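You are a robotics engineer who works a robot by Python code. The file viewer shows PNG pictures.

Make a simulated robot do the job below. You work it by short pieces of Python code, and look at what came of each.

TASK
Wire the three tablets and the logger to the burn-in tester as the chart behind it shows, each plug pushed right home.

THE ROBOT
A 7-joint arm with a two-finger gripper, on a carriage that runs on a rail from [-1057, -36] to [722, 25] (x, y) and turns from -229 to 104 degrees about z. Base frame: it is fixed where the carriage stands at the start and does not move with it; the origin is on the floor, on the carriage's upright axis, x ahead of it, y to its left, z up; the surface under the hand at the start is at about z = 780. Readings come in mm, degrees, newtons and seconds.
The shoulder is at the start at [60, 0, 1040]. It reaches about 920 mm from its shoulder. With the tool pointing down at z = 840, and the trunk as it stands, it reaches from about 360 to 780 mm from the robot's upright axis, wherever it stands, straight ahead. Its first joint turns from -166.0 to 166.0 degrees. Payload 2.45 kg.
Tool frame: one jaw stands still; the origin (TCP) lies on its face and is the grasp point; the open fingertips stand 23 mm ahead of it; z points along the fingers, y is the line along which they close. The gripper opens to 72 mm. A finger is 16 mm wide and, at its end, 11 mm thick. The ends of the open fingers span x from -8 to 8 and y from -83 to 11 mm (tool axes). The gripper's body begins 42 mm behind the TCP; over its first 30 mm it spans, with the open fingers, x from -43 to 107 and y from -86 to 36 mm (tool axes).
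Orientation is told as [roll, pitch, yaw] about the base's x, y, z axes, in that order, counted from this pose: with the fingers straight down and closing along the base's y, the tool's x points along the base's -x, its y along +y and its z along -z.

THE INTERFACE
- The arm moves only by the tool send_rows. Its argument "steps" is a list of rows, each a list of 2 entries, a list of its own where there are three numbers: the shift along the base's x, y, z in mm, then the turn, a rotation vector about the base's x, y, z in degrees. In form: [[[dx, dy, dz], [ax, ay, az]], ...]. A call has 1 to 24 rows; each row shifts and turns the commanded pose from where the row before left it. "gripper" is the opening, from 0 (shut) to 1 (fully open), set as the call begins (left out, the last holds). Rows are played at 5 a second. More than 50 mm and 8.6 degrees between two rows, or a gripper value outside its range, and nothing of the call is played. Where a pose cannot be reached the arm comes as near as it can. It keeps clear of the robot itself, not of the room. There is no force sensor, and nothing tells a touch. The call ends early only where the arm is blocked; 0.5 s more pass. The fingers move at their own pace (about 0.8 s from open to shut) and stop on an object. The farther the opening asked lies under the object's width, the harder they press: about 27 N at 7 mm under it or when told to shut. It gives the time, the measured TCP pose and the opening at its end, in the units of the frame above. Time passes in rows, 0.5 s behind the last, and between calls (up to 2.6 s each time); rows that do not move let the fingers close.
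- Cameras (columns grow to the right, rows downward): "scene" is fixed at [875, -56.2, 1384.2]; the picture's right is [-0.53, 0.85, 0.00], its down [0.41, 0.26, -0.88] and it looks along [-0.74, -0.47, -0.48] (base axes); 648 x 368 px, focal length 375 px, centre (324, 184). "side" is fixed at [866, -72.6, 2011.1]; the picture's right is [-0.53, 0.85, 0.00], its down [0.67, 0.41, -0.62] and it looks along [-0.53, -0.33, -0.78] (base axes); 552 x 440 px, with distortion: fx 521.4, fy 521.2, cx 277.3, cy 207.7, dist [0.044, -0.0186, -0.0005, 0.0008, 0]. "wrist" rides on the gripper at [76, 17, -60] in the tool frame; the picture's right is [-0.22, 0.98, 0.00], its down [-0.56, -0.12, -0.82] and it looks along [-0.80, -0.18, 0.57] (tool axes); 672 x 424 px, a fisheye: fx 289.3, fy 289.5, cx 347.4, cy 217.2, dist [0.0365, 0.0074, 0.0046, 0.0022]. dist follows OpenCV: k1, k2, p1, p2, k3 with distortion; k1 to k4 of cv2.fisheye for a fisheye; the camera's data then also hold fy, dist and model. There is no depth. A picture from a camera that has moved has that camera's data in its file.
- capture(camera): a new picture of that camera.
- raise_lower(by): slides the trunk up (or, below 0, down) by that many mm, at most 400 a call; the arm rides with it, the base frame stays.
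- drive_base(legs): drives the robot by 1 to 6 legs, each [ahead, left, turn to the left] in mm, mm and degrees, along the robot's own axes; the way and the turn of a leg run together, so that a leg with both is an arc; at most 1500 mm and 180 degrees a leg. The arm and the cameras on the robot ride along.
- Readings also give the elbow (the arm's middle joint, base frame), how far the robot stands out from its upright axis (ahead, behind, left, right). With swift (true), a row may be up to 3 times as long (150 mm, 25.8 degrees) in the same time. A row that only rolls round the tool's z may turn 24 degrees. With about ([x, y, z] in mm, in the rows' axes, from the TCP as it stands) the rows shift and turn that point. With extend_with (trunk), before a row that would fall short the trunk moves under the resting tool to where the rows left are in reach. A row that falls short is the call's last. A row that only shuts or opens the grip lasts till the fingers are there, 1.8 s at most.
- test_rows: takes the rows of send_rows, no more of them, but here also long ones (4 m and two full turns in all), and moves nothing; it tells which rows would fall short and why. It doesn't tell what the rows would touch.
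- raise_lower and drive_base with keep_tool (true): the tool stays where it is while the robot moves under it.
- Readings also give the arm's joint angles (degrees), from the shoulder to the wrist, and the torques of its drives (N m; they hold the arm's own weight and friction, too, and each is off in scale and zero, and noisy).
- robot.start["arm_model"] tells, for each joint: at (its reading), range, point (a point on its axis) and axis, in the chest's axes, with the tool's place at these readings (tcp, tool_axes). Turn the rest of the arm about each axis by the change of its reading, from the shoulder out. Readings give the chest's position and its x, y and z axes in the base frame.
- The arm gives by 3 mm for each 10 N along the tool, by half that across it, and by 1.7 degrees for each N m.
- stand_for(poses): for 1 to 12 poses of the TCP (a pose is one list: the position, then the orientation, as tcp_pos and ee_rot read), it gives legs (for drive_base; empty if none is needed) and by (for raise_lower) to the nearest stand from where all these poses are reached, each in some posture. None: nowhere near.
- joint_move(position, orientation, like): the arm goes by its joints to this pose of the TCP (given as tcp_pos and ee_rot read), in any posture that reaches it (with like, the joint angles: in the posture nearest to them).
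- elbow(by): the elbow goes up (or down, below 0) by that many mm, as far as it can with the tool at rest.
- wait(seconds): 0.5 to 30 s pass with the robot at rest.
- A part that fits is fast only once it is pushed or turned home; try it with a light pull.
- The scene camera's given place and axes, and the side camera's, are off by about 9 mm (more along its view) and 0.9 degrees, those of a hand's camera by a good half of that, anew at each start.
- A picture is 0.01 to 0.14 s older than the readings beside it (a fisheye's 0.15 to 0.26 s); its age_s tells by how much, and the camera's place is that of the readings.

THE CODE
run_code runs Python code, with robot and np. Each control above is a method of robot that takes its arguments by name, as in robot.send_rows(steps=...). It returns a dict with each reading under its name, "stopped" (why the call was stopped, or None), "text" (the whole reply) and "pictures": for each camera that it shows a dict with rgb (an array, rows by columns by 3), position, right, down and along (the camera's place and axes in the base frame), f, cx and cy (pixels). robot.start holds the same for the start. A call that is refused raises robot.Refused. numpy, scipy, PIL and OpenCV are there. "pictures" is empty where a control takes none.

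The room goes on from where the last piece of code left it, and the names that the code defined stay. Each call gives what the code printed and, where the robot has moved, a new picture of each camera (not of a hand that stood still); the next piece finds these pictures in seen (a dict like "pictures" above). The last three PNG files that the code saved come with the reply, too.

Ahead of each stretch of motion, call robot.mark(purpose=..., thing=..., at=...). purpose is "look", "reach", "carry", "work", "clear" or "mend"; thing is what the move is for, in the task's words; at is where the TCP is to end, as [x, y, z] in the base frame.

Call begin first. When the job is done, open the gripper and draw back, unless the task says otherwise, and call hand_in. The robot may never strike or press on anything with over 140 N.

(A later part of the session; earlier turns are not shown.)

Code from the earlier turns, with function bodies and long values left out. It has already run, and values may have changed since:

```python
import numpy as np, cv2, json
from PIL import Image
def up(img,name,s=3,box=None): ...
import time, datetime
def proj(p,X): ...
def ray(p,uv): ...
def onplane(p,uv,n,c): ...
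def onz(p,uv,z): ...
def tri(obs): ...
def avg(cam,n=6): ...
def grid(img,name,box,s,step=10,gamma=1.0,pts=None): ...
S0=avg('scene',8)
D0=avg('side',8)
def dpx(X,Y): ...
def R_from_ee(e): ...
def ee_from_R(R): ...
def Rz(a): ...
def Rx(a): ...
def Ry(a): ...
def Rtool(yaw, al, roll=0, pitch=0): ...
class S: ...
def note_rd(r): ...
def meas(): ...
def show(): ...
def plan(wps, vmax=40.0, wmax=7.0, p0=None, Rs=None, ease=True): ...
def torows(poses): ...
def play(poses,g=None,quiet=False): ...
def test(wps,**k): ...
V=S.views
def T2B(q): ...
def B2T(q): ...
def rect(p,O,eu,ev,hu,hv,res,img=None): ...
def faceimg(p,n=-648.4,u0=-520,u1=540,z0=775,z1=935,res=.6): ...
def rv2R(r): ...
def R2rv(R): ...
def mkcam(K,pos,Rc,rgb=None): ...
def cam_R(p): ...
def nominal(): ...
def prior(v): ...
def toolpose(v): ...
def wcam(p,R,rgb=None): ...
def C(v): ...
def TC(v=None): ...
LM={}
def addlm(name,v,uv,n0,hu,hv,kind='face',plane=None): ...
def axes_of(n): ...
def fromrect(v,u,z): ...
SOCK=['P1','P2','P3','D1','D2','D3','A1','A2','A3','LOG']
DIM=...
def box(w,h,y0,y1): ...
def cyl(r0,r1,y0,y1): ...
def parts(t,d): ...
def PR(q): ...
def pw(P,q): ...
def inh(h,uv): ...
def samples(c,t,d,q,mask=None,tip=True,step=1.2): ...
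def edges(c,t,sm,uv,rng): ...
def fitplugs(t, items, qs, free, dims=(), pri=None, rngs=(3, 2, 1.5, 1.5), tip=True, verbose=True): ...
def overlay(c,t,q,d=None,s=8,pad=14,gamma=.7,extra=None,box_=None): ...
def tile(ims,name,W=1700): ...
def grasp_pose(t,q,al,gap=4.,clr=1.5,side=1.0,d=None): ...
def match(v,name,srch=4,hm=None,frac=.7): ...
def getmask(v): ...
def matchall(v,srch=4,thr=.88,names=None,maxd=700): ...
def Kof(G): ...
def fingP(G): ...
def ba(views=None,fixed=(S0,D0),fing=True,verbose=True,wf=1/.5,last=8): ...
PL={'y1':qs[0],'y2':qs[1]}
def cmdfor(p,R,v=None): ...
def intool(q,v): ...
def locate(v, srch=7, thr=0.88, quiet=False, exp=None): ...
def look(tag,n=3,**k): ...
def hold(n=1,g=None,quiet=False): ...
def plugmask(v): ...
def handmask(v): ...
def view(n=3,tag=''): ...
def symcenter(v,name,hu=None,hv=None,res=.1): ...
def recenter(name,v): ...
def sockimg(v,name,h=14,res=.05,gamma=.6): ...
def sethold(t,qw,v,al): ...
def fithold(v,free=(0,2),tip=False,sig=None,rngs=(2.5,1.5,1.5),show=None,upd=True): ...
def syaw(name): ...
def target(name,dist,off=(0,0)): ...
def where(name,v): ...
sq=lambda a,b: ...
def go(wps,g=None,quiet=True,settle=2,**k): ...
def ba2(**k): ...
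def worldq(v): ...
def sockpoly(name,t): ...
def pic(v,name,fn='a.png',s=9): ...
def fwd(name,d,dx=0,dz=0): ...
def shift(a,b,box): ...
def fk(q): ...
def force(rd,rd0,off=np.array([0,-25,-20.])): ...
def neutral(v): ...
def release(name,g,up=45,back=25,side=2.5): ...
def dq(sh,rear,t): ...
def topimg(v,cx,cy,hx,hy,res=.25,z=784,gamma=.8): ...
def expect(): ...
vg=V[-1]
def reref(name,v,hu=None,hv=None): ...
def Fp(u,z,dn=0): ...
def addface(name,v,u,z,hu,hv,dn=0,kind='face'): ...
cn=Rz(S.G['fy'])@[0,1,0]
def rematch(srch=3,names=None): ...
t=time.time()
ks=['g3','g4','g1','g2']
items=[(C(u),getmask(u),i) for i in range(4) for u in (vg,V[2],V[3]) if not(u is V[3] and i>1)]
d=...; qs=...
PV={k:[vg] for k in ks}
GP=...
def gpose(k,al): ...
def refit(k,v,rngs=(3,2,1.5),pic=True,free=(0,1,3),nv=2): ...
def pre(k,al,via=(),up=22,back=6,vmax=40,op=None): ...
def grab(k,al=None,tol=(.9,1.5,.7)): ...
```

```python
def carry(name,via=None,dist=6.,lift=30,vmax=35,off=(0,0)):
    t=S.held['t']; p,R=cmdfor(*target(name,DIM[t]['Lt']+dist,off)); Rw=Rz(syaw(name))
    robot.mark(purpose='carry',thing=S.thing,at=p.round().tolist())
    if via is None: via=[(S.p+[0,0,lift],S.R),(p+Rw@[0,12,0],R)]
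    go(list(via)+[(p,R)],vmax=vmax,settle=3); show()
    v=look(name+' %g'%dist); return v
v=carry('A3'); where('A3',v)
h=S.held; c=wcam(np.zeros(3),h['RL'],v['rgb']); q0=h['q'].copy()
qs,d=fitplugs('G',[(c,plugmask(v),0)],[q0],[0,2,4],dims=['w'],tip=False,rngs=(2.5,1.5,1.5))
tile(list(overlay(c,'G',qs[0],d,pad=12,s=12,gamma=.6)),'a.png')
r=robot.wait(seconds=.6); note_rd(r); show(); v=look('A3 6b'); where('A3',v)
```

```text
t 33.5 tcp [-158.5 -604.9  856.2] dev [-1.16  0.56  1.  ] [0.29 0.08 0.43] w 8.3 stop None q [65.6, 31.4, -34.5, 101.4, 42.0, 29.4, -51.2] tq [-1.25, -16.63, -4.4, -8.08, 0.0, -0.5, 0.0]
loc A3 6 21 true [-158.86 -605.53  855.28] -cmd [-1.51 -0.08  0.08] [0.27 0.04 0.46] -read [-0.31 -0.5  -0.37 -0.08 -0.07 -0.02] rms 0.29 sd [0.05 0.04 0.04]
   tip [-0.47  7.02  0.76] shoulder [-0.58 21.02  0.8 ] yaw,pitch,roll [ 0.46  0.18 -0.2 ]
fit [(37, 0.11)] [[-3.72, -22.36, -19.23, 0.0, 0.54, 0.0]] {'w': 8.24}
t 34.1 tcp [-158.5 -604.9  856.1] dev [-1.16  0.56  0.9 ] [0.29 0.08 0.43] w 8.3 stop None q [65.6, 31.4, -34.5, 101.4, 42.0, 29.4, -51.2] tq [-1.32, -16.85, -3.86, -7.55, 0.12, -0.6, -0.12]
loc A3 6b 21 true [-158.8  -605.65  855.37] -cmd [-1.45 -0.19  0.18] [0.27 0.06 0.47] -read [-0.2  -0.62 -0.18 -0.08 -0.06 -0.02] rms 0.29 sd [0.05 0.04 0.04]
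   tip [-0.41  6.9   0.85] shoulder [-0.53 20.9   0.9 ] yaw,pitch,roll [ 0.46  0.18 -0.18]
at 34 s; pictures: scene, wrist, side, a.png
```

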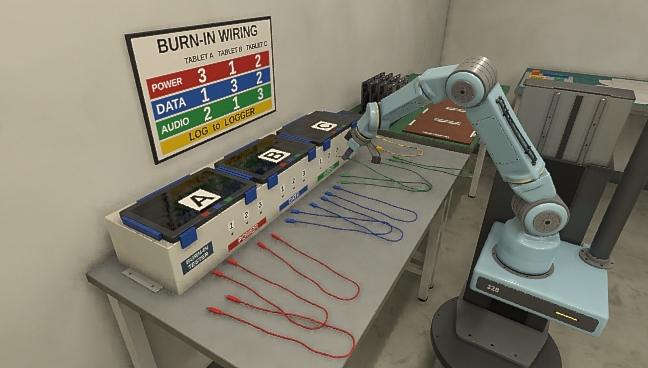

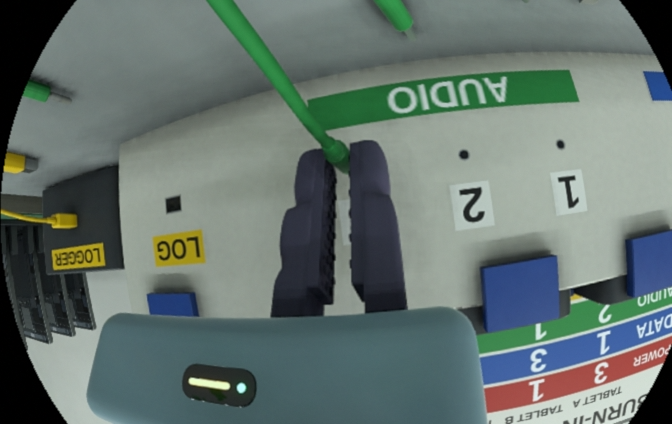

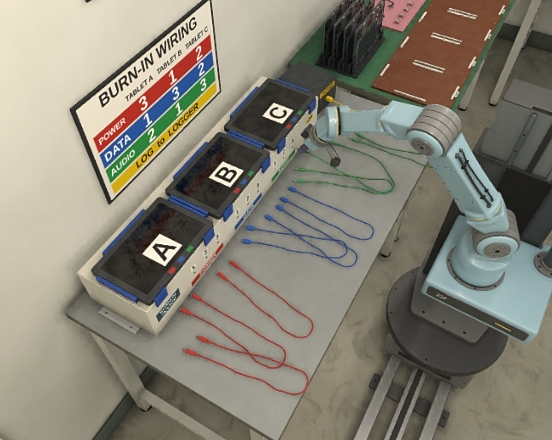

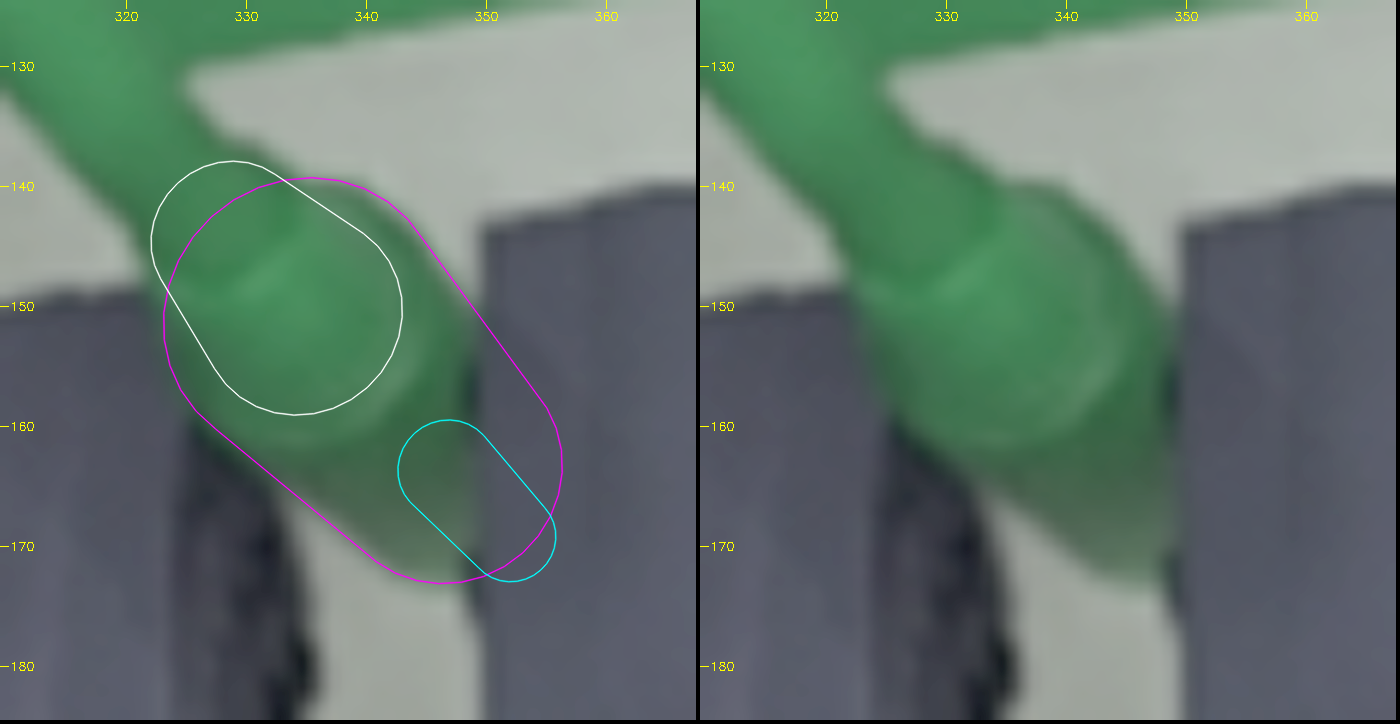

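```python
S.views.remove(V[-2]) if False else None
S.views[:]=[u for u in S.views if u['tag'] not in('A3 6','g3 at')]
v=S.views[-1]
print({k:(proj(C(v),LM[k]['X'])[0]-u).round(1).tolist() for k,u in v['obs'].items()})
ba2(last=4)
h=S.held; c=wcam(np.zeros(3),h['RL'],v['rgb']); q0=h['q'].copy(); print(q0.round(2))
qs,d=fitplugs('G',[(c,plugmask(v),0)],[q0],[0,2,3,4],dims=['w','rb','rb2'],pri=lambda Q,D:(Q[0]-q0)/[.5,1,.5,1,1,1],tip=False,rngs=(2.5,1.5,1.5))
tile(list(overlay(c,'G',qs[0],d,pad=12,s=12,gamma=.6)),'a.png')
print(pw(np.array([[0,-14,0.]]),qs[0]).round(2),pw(np.array([[0,-14,0.]]),q0).round(2))
```

```text
{'LOG': [-0.0, -0.0], 'lLOG': [0.1, -0.0], 'A2': [0.1, 0.0], 'tA': [-0.0, 0.0], 'lR': [0.0, -0.0], 'lGG': [-0.1, 0.0], 'A1': [-0.0, 0.0], 'dA1': [0.0, 0.0], 'dA2': [0.1, -0.0], 'bA+': [-0.4, -0.2], 'bD-': [0.4, -0.0], 'c3b': [0.0, 0.0], 'lLO': [-0.1, 0.0], 'lRe': [-0.0, -0.0], 'lL': [0.0, 0.0], 'lE': [-0.0, -0.0], 'lG': [0.0, 0.1], 'tA2': [-0.0, -0.0], 'lL2': [0.1, -0.0], 'clip2': [-0.5, 1.7], 'c7': [-0.0, 0.0]}
11 g3 look 33 d [ 0.31 -0.22 -0.09 -0.07 -0.04 -0.07] rms 0.1 max 0.69
12 g3 pre 27 d [-0.25 -0.45  0.42 -0.01 -0.05 -0.02] rms 0.03 max 0.09
13 g3 shut 22 d [-0.46  0.17 -0.01 -0.03  0.01 -0.02] rms 0.05 max 0.2
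14 A3 6b 21 d [ 0.06 -0.34 -0.25 -0.05 -0.05 -0.02] rms 0.05 max 0.16
cost 109.3 X [ 75.84  14.9  -59.56] [-0.33 -0.04 -0.05] sd [0.33 0.23 0.45 0.08 0.1  0.11]
{'fy': (1.92, 0.11), 'fn': (-643.02, 0.89), 'tabn': (-644.04, 0.92), 'ly': (-4.97, 0.26), 'ln': (-709.25, 1.76), 'cn': (-893.51, 1.06), 'zs': (834.84, 0.42), 'zt': (917.79, 0.39), 'ztop': (925.96, 0.43), 'zb': (-31.5, 0.33), 'hx': (7.36, 0.1), 'py': (0.84, 0.12), 'zf': (22.78, 0.2), 'df': (-0.0, 0.0), 'dcx': (0.0, 0.0), 'dcy': (-0.0, 0.0), 'dk': (0.0, 0.0)}
[ -4.28 -22.33 -19.55   0.     0.3    0.  ]
fit [(38, 0.11)] [[-3.66, -22.33, -19.17, 0.18, 0.36, 0.0]] {'w': 8.26, 'rb': 2.96, 'rb2': 2.08}
[[ -3.61 -36.33 -19.25]] [[ -4.28 -36.33 -19.62]]
at 34 s; pictures: a.png
```

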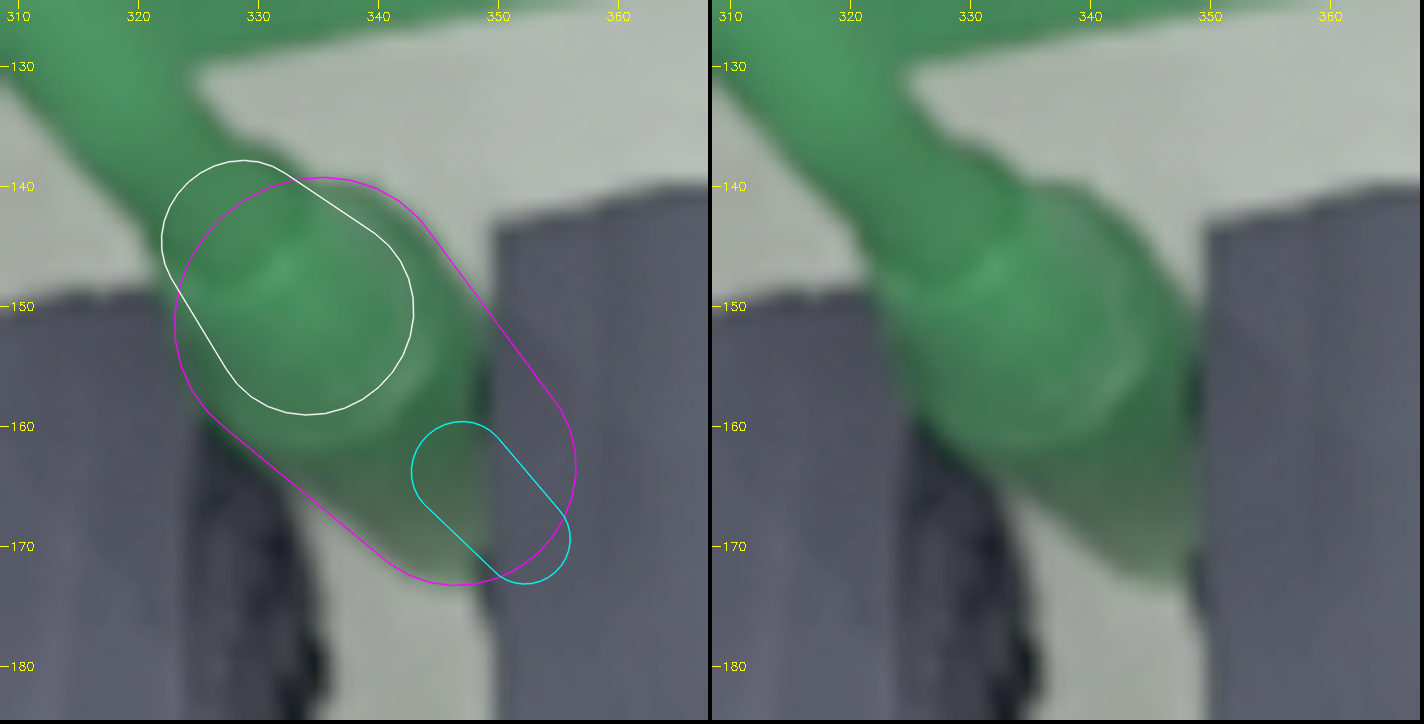

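```python
DIM['G']['w']=8.15
S.held['q']=np.array([-3.76,-22.33,-19.27,0,.35,0])
def align(name,dist=1.5,off=(0,0),rot=True):
    t=S.held['t']; p,R=cmdfor(*target(name,DIM[t]['Lt']+dist,off))
    go([(p,R if rot else S.R)],vmax=6,settle=3); v=look(name+' %g'%dist,quiet=True); S.rd0=S.rd; S.bias=v['tp']-S.p
    print('  bias',S.bias.round(2),'n',len(v['obs'])); return where(name,v)
align('A3'); fithold(S.views[-1],free=(0,2,4),upd=False); pic(S.views[-1],'A3',s=11)
```

```text
bias [-1.6  -1.   -0.74] n 21
   tip [-0.5   0.34 -0.65] shoulder [-0.49 14.34 -0.72] yaw,pitch,roll [-0.05 -0.29  0.07]
fit [(39, 0.12)] [[-3.77, -22.33, -19.2, 0.0, 0.27, 0.0]] {}
at 35 s; pictures: scene, wrist, side, a.png
```

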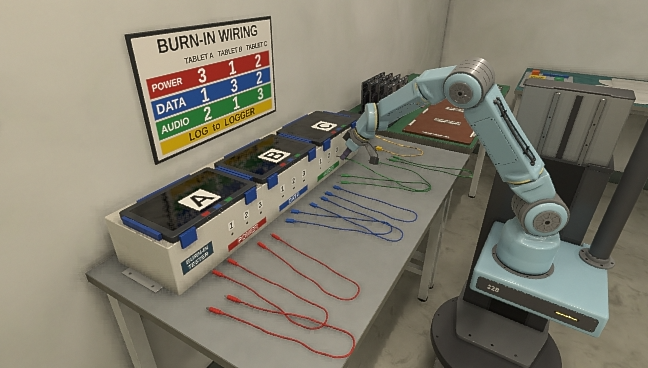

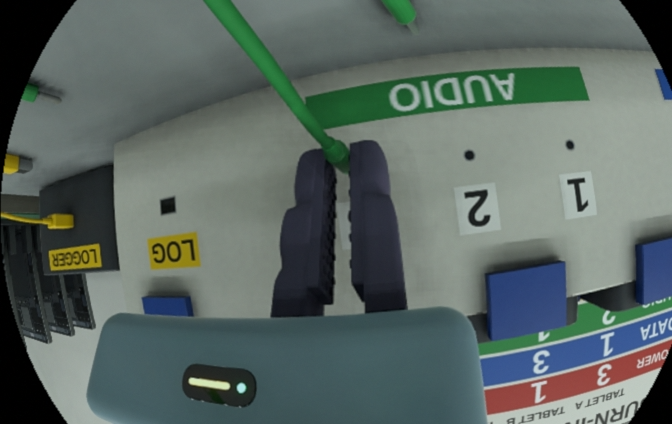

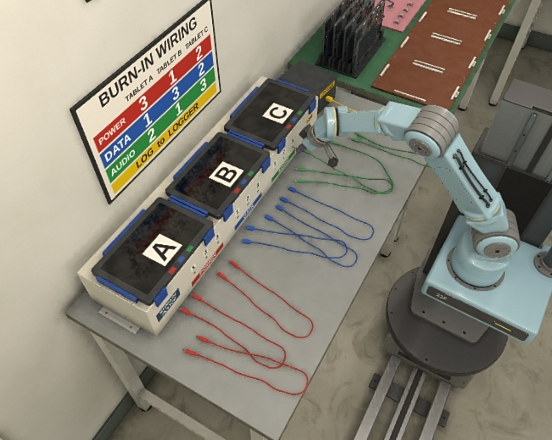

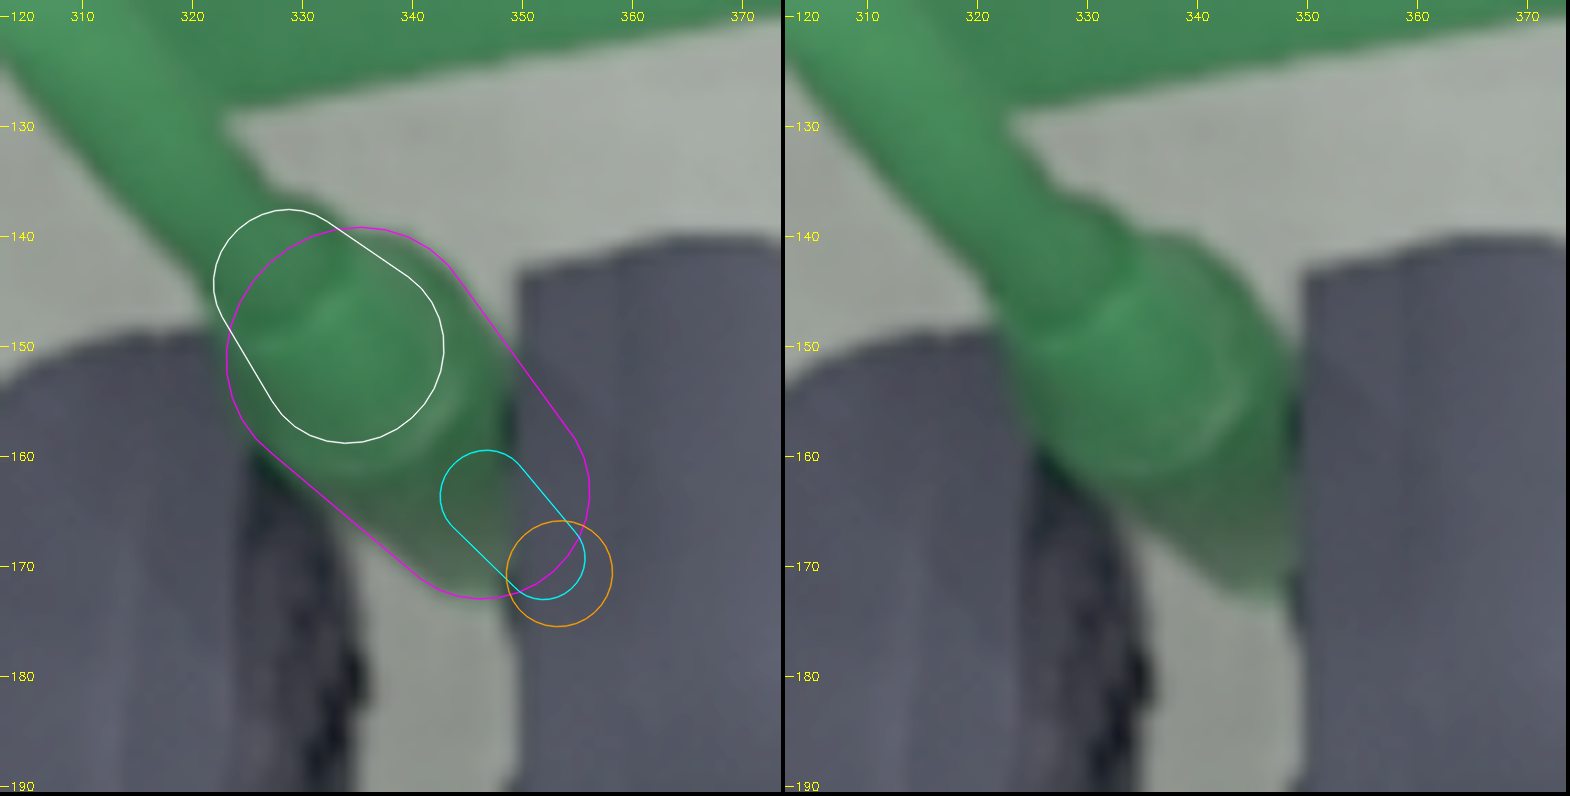

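```python
def nudge(name,dx,dz,dy=0):
    go([(fwd(name,dy,dx,dz),S.R)],vmax=6,settle=2); v=look(name+' n',quiet=True); S.rd0=S.rd; S.bias=v['tp']-S.p
    print('  bias',S.bias.round(2)); return where(name,v)
def push(name,d,dx=0,dz=0,vmax=3,tag='push'):
    go([(fwd(name,d,dx,dz),S.R)],vmax=vmax,settle=2); v=look('*'+name+' '+tag,n=2,quiet=True)
    lag=(v['tp']-S.p-S.bias)@Rz(syaw(name)); F=force(S.rd,S.rd0)[0]@Rz(syaw(name))
    print(tag,'lag',lag.round(2),'F',F.round(1),'w',S.rd['grip_width']); return where(name,v)+(lag,F)
robot.mark(purpose='work',thing='green plug into AUDIO 3',at=fwd('A3',14.3).round().tolist())
tip,sh,e=nudge('A3',.45,.55)
if abs(tip[[0,2]]).max()<.45: push('A3',5); fithold(S.views[-1],free=(0,2,4),upd=False); pic(S.views[-1],'A3',s=11)
```

```text
bias [-1.22 -0.24  0.17]
   tip [0.34 1.07 0.84] shoulder [ 0.36 15.07  0.76] yaw,pitch,roll [-0.09 -0.34  0.01]
at 36 s; pictures: scene, wrist, side
```

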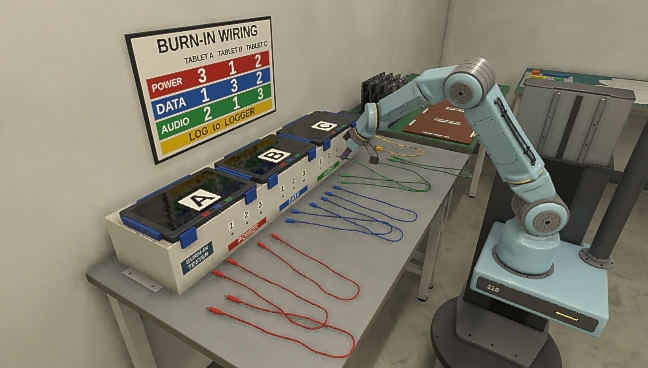

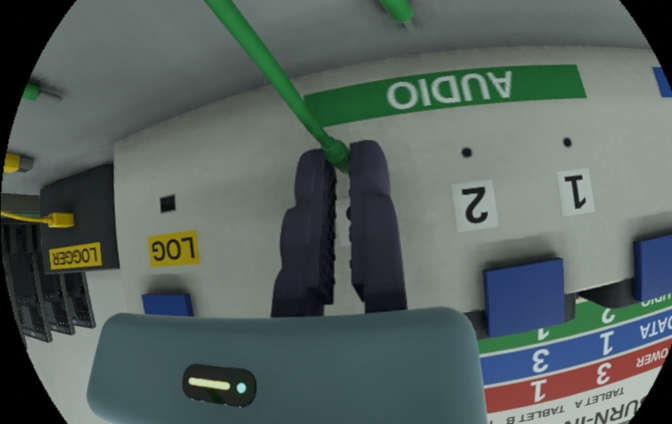

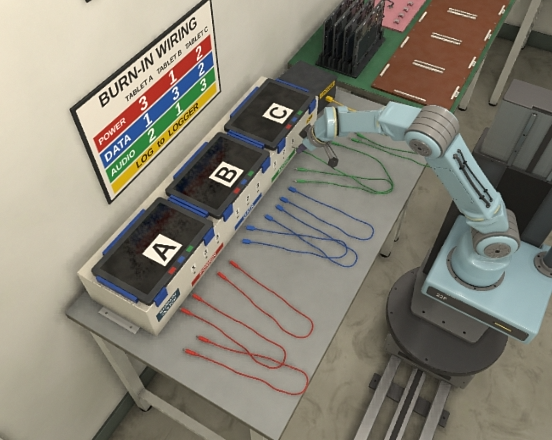

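```python
S.bias=np.array([-1.4,-1.0,-.74])
push('A3',1.0,-.1,0,tag='mouth')
```

```text
mouth lag [-0.08  0.41  0.56] F [-0.6  0.9  1.7] w 8.3
   tip [-0.03 -0.25  0.45] shoulder [-0.02 13.74  0.38] yaw,pitch,roll [-0.08 -0.29  0.01]
at 36 s; pictures: scene, wrist, side
```

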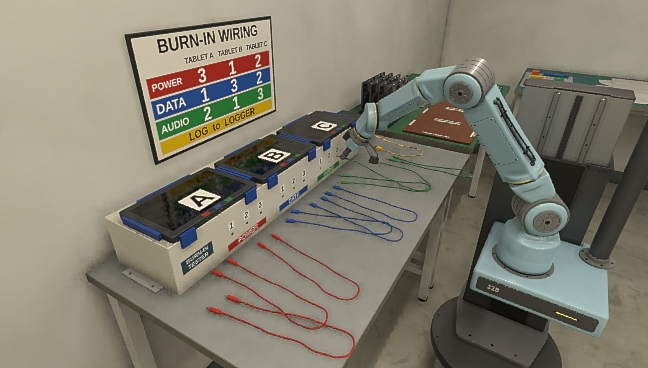

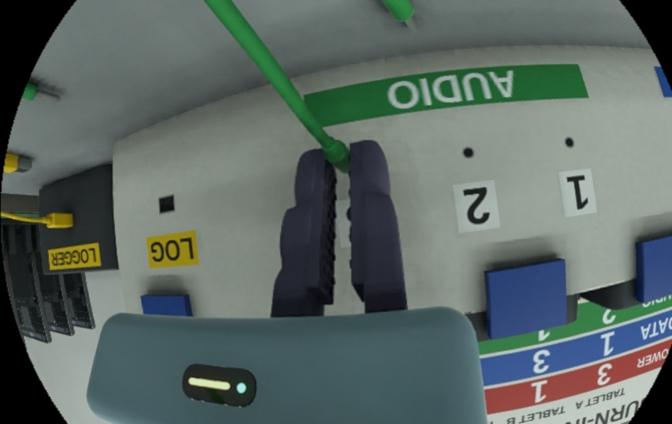

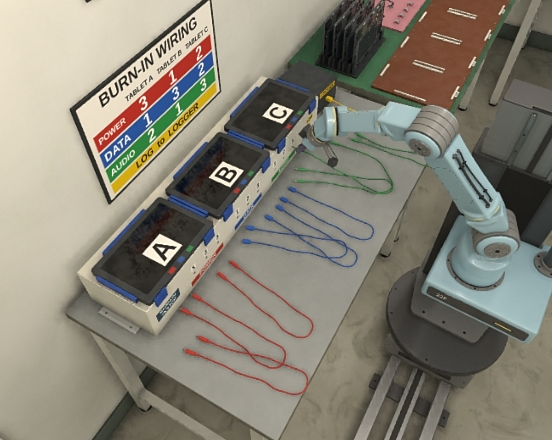

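```python
push('A3',5.0,0,0,tag='in'); fithold(S.views[-1],free=(0,2,4),upd=False); pic(S.views[-1],'A3',s=11)
```

```text
in lag [ 0.08  1.48 -0.3 ] F [ 1.5 -2.7  1.3] w 8.3
   tip [-0.03 -4.13 -0.47] shoulder [ 0.04  9.87 -0.51] yaw,pitch,roll [-0.28 -0.18  0.08]
fit [(38, 0.12)] [[-3.73, -22.33, -19.18, 0.0, 0.32, 0.0]] {}
at 38 s; pictures: scene, wrist, side, a.png
```

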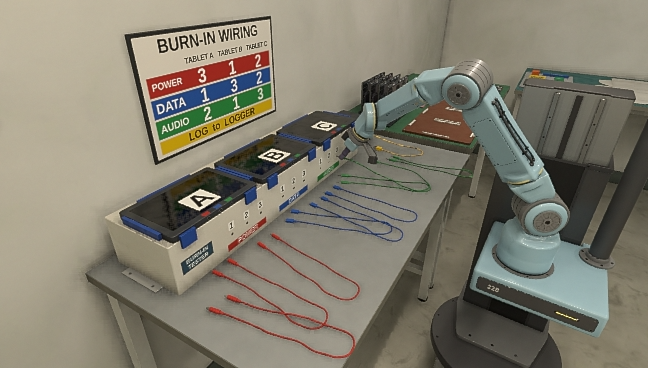

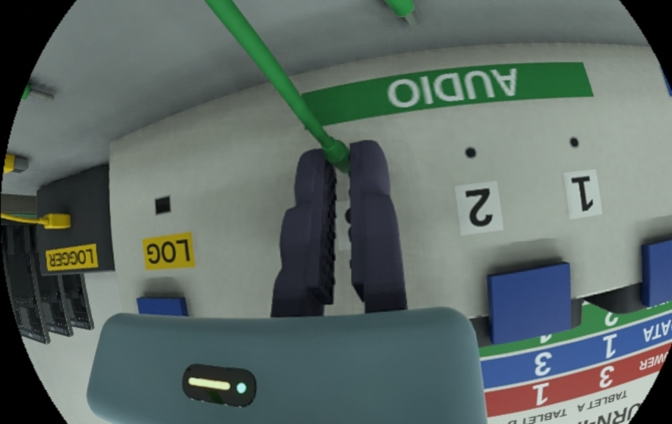

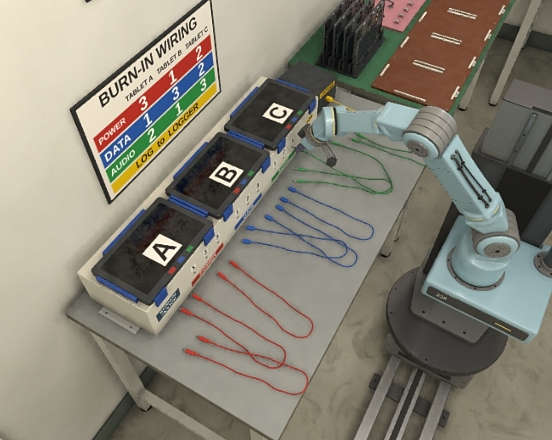

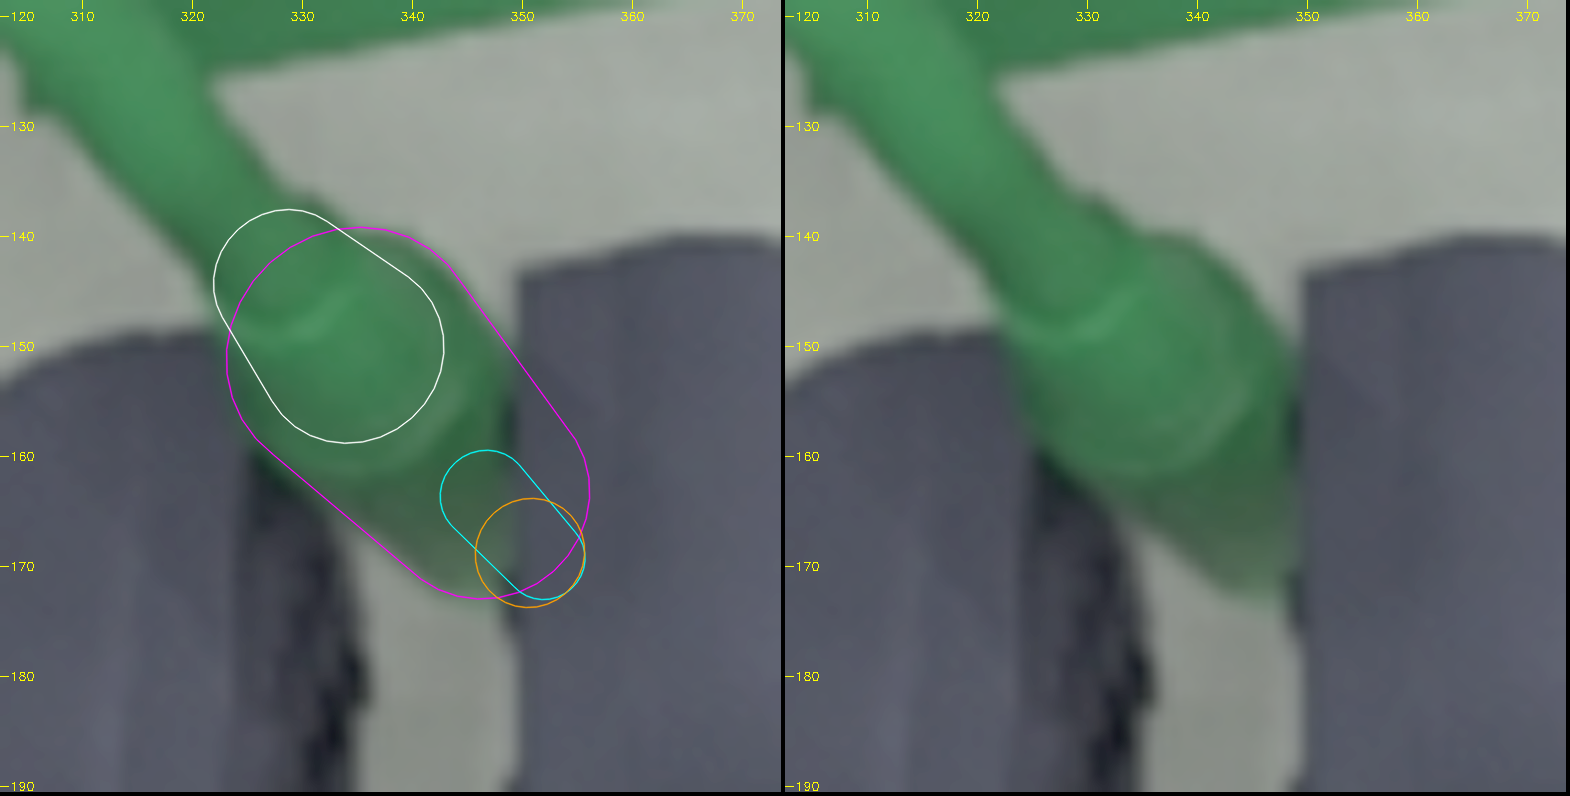

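```python
tip,sh,e,lag,F=push('A3',13.0,0,.3,vmax=4,tag='home'); fithold(S.views[-1],free=(0,2,4),upd=False)
tip,sh,e,lag,F=push('A3',max(0.5,7.5-lag[1]),0,0,vmax=4,tag='press'); fithold(S.views[-1],free=(0,2,4),upd=False); pic(S.views[-1],'A3',s=11)
```

```text
home lag [-0.06  4.26 -0.22] F [ -1.1 -10.5   1.5] w 8.3
   tip [ -0.13 -14.17  -0.45] shoulder [-0.06 -0.17 -0.36] yaw,pitch,roll [-0.27  0.38  0.01]
fit [(38, 0.16)] [[-3.76, -22.33, -19.22, 0.0, 0.19, 0.0]] {}
press lag [-0.03  7.3  -0.02] F [ -0.5 -19.1   1.9] w 8.3
   tip [ -0.15 -14.24  -0.5 ] shoulder [-0.06 -0.24 -0.31] yaw,pitch,roll [-0.38  0.76 -0.04]
fit [(39, 0.15)] [[-3.8, -22.33, -19.34, 0.0, 0.45, 0.0]] {}
at 40 s; pictures: scene, wrist, side, a.png
```

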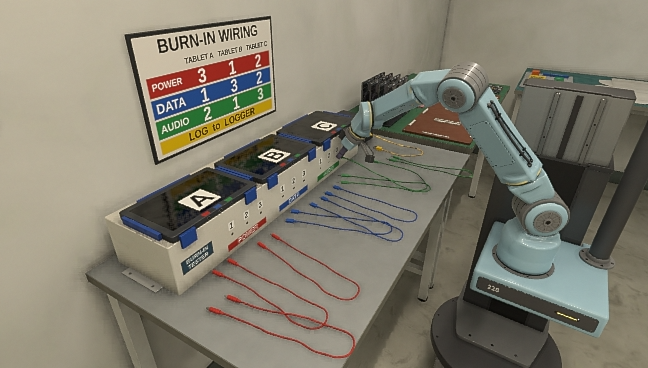

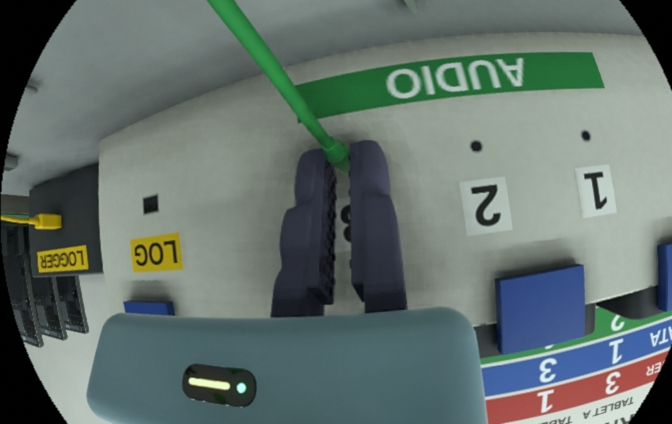

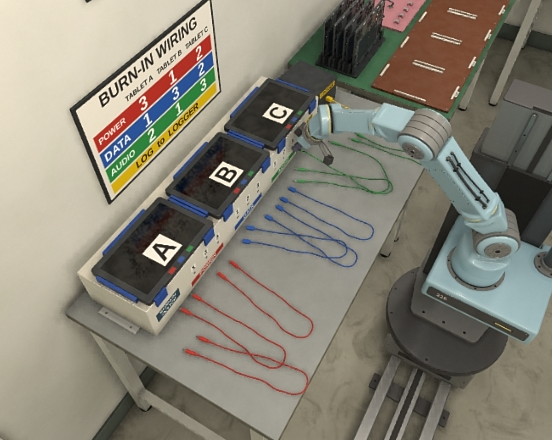

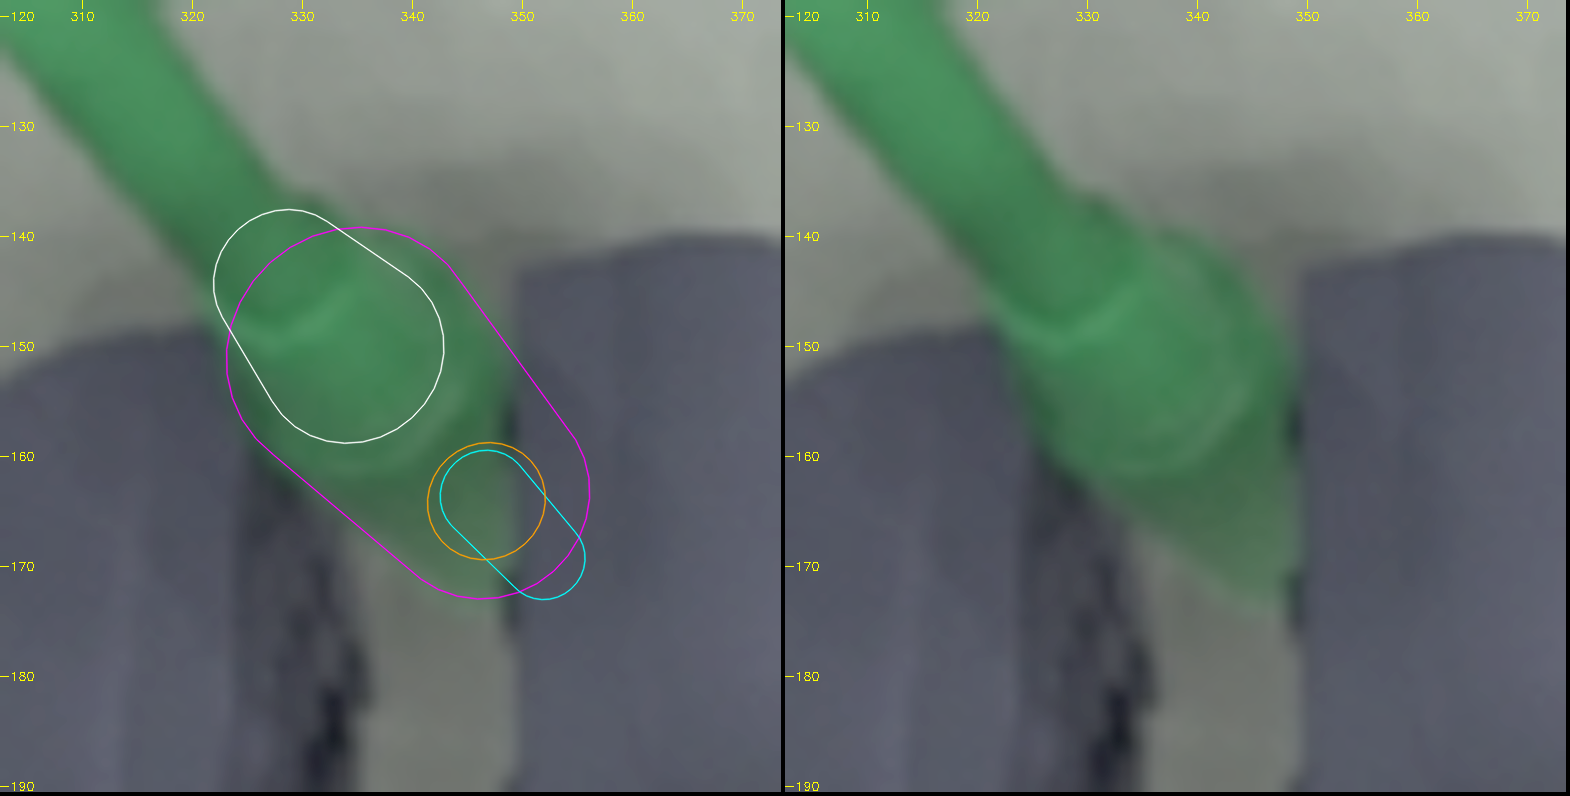

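```python
tip,sh,e,lag,F=push('A3',-(lag[1]+1.0),0,0,vmax=9,tag='pull')
```

```text
pull lag [-0.07 -0.7  -0.4 ] F [-0.3  0.8  1.6] w 8.3
   tip [ -0.13 -14.21  -0.37] shoulder [-0.08 -0.21 -0.38] yaw,pitch,roll [-0.23 -0.02  0.06]
at 41 s; pictures: scene, wrist, side
```

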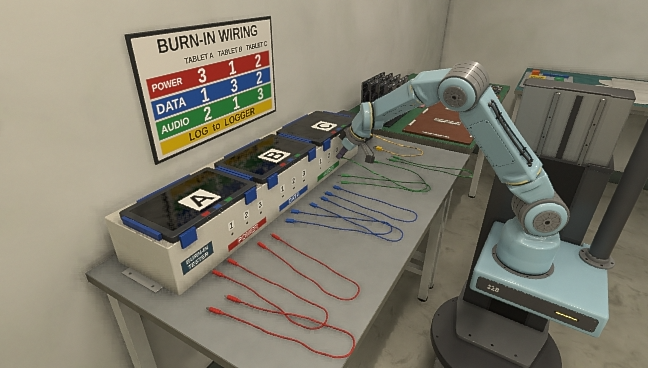

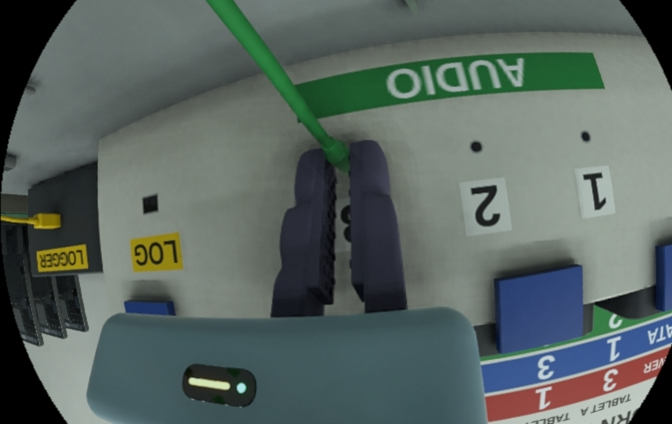

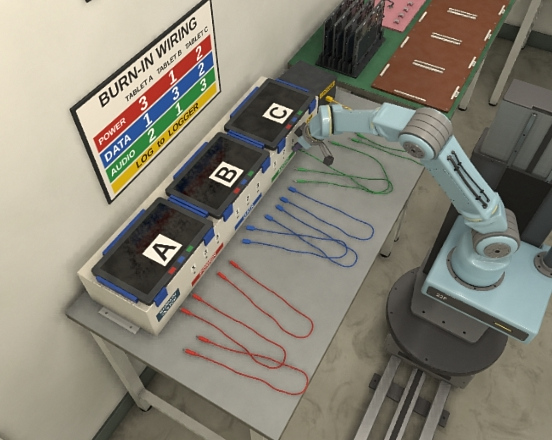

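```python
tip,sh,e,lag,F=push('A3',-1.5,0,0,vmax=9,tag='pull')
```

```text
pull lag [-0.11 -2.19 -0.39] F [-0.8  2.6  3.5] w 8.3
   tip [ -0.13 -14.2   -0.36] shoulder [-0.09 -0.2  -0.37] yaw,pitch,roll [-0.18 -0.03  0.02]
at 41 s; pictures: scene, wrist, side
```

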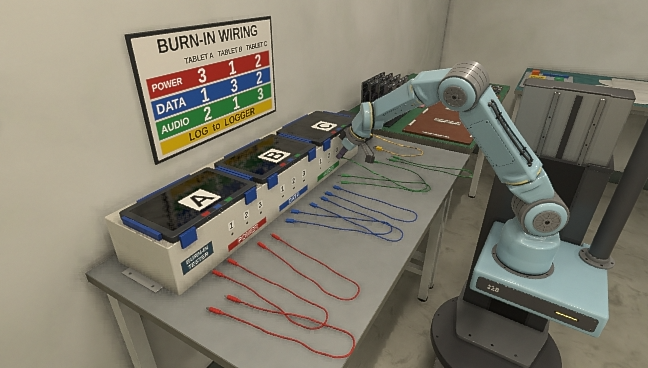

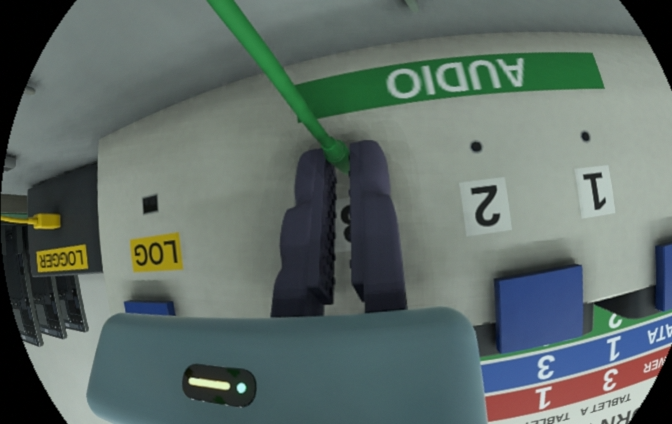

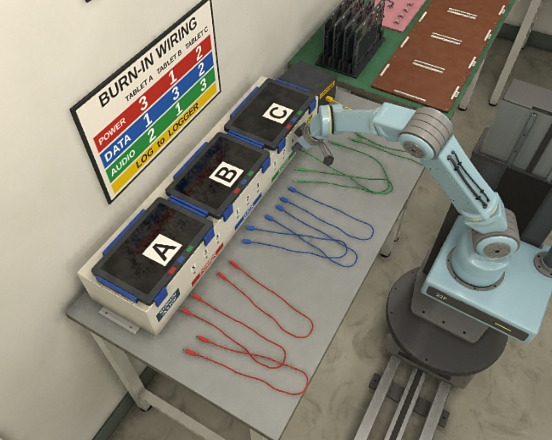

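```python
def letgo(name,op=9,side=2.5,up=16,back=8):
    t=S.held['t']; Rw=Rz(syaw(name)); p=S.p.copy(); R=S.R.copy(); DONE[name]=t
    robot.mark(purpose='clear',thing=S.thing,at=(p+Rw@[side,back+15,up+25]).round().tolist())
    play([(p+Rw@[0,-1.2,0],R),(p+Rw@[side*.7,-1.2,0],R)],(DIM[t]['w']+op)/72,True); S.held=None
    LM[name]['until']=S.tmouth
    return [(p+Rw@[side,back,up],R)]
DONE={'LGR':'Y'}; LM['LGR']['until']=12; S.tmouth=33
def seat(name,v,fn='a.png'):
    t=DONE[name]; q=np.r_[LM[name]['X'],syaw(name),0,0]
    qs,_=fitplugs(t,[(C(v),getmask(v),0)],[q],[0,1,3],tip=False,verbose=False,pri=lambda Q,D:[(Q[0][3]-q[3])/1.]); e=(qs[0][:3]-LM[name]['X'])@Rz(syaw(name))
    print('seat',name,e.round(2),'yaw',round(qs[0][3]-q[3],1),'n',[len(x[3]) for x in S.fitdata])
    ims=overlay(C(v),t,q,pad=14,s=8,gamma=.7)
    if fn: tile(list(ims),fn)
    return ims
w=letgo('A3')
go(w+[(S.p+[-12,35,50],Rtool(2,27))],vmax=30)
v=look('A3 out',n=5); seat('A3',v); print(list(v['obs']))
Image.fromarray(faceimg(C(v),n=S.G['fn'],u0=-370,u1=0,res=.22)).save('c.png')
```

```text
loc A3 out 31 true [-166.56 -590.4   904.55] -cmd [-0.13 -0.95 -0.19] [-0.01 -0.15  0.08] -read [-0.82  0.48  0.12 -0.11 -0.04 -0.02] rms 0.15 sd [0.05 0.04 0.04]
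seat A3 [-0.08 -0.14  0.  ] yaw 0.3 n [63]
['LOG', 'lLOG', 'A2', 'bA-', 'tA', 'Cb', 'lR', 'lGG', 'A1', 'dA1', 'dA2', 'bA+', 'bD-', 'D3', 'dD3', 'c1', 'c3b', 'cL', 'lLO', 'lRe', 'lL', 'lE', 'lG', 'tA2', 'lL2', 'clip2', 'clip3', 'c4', 'c5', 'c6', 'c7']
at 43 s; pictures: scene, wrist, side, a.png, c.png
```

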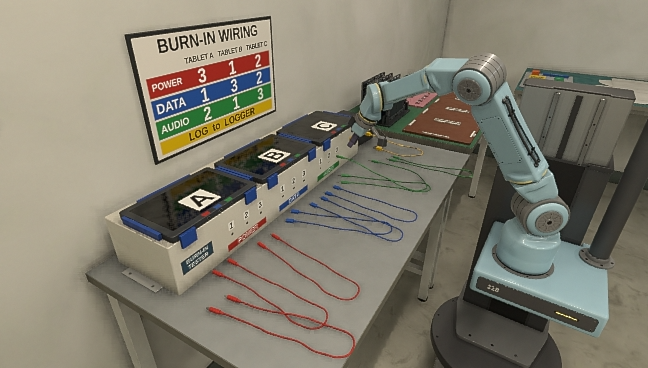

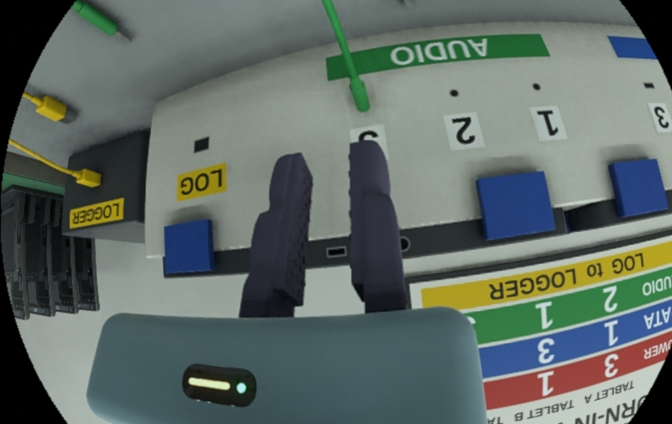

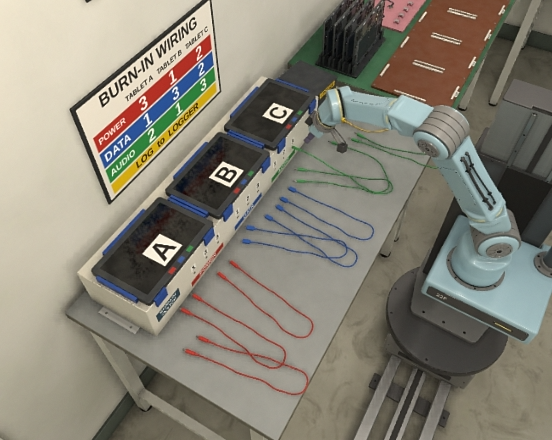

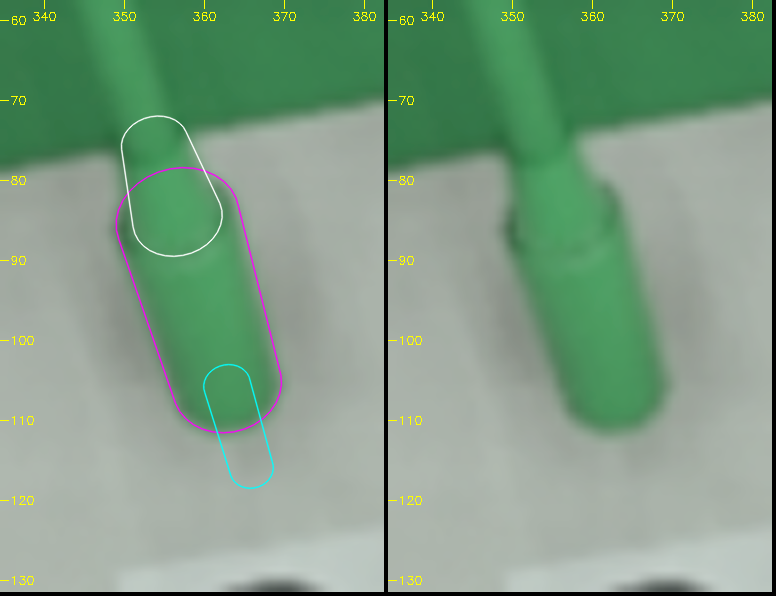

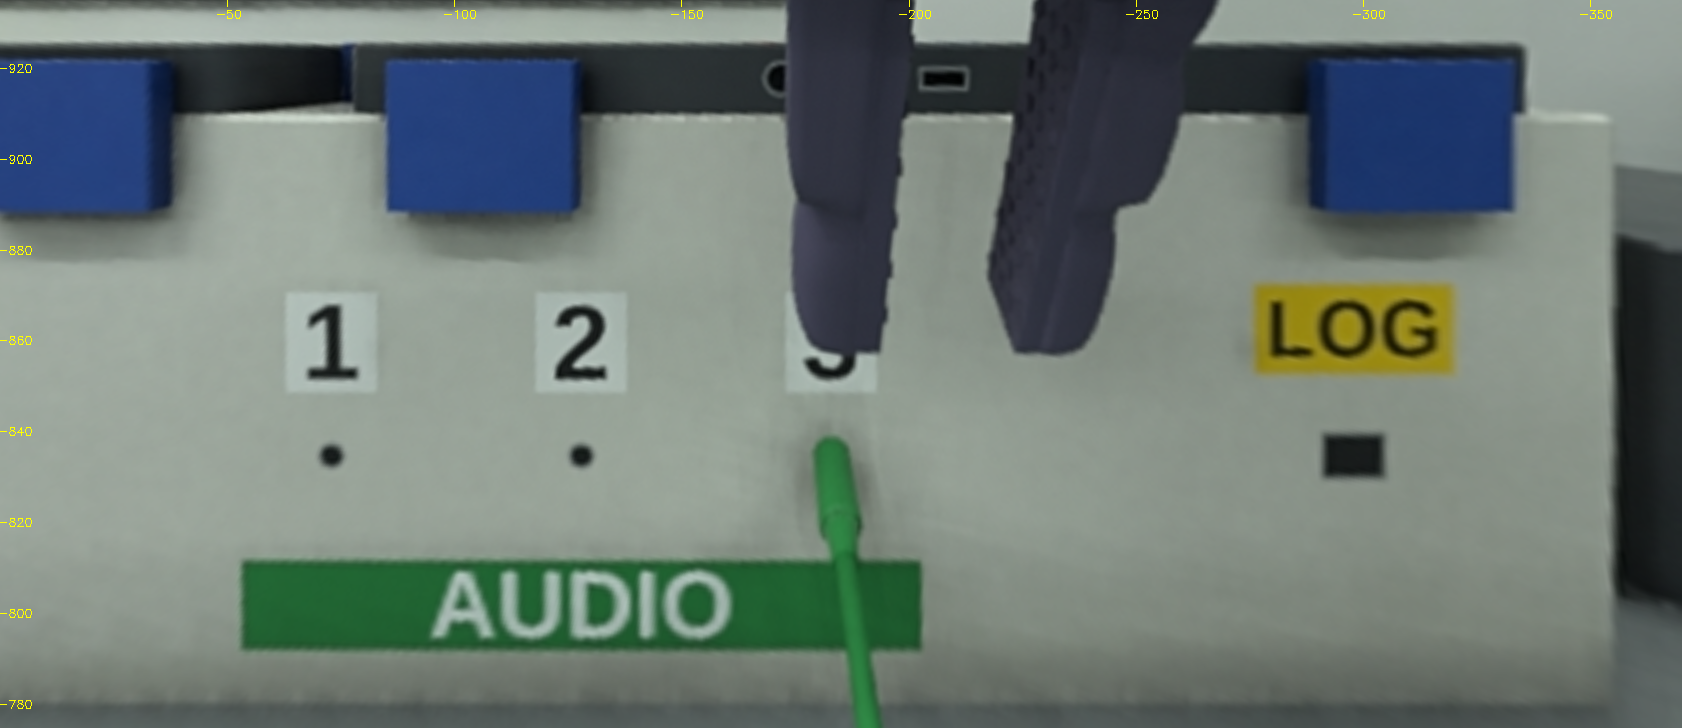

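```python
def fixedview(cam,n=4):
    p=avg(cam,n); f=S0 if cam=='scene' else D0; p.update(fixed=True,cp=f['cp'],cR=f['cR']); return p
def overview(fn='b.png',box=(-50,-450,560,230),res=.65):
    d=fixedview('side'); s=fixedview('scene'); S.side,S.scene=d,s
    Image.fromarray(np.vstack([topimg(d,*box,res=res),topimg(s,*box,res=res)])).save(fn)
overview(box=(-200,-460,320,220),res=.5)
print(onz(C(v),[(112,29),(85,12)],784.3).round(1))
for k in('Cb',): reref(k,v); print(recenter(k,v))
for k in('A2','A1','LOG'): reref(k,v); print(recenter(k,v))
for k in('dA2','dA1','lLOG','lL2','lG','tA2','tA'): reref(k,v)
for k in('clip2','clip3','clip1'):
    LM.pop(k)
    for u in S.views+[S0,D0]: u.get('obs',{}).pop(k,None)
S.views[:]=[u for u in S.views if not u['tag'].startswith('*')]
rematch(2); ba2(last=3)
for k in SOCK+['Cr','Cb','Cg']: print(k,(LM[k]['X']@Rz(S.G['fy'])).round(2))
```

```text
[[-291.6 -571.7  784.3]
 [-294.4 -552.9  784.3]]
[-0.01  0.01]
[-0. -0.]
[-0.  0.]
[ 0.01 -0.  ]
15 A3 1.5 20 d [-0.93 -0.22 -0.7   0.01 -0.03  0.01] rms 0.03 max 0.13
16 A3 n 20 d [-0.44  0.39  0.01  0.02  0.02 -0.01] rms 0.03 max 0.12
17 A3 out 29 d [-0.43  0.37  0.24 -0.08 -0.05 -0.01] rms 0.05 max 0.26
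cost 100.3 X [ 75.88  14.91 -59.61] [-0.33 -0.04 -0.05] sd [0.32 0.22 0.45 0.07 0.09 0.1 ]
{'fy': (1.9, 0.1), 'fn': (-643.37, 0.78), 'tabn': (-644.28, 0.8), 'ly': (-4.99, 0.25), 'ln': (-709.66, 1.7), 'cn': (-894.22, 0.92), 'zs': (834.8, 0.38), 'zt': (917.87, 0.36), 'ztop': (926.11, 0.4), 'zb': (-31.54, 0.33), 'hx': (7.36, 0.1), 'py': (0.85, 0.12), 'zf': (22.77, 0.2), 'df': (-0.0, 0.0), 'dcx': (0.0, 0.0), 'dcy': (-0.0, 0.0), 'dk': (-0.0, 0.0)}
P1 [ 348.76 -643.37  834.81]
P2 [ 293.48 -643.38  834.82]
P3 [ 237.74 -643.39  834.83]
D1 [ 138.65 -643.29  834.76]
D2 [  83.03 -643.35  834.66]
D3 [  28.38 -643.29  834.86]
A1 [ -71.63 -643.34  834.82]
A2 [-126.71 -643.36  834.81]
A3 [-181.7  -643.47  834.81]
LOG [-296.75 -643.46  834.85]
Cr [-170.65 -644.3   917.87]
Cb [-206.72 -644.17  917.87]
Cg [-242.69 -644.38  917.86]
at 43 s; pictures: b.png
```

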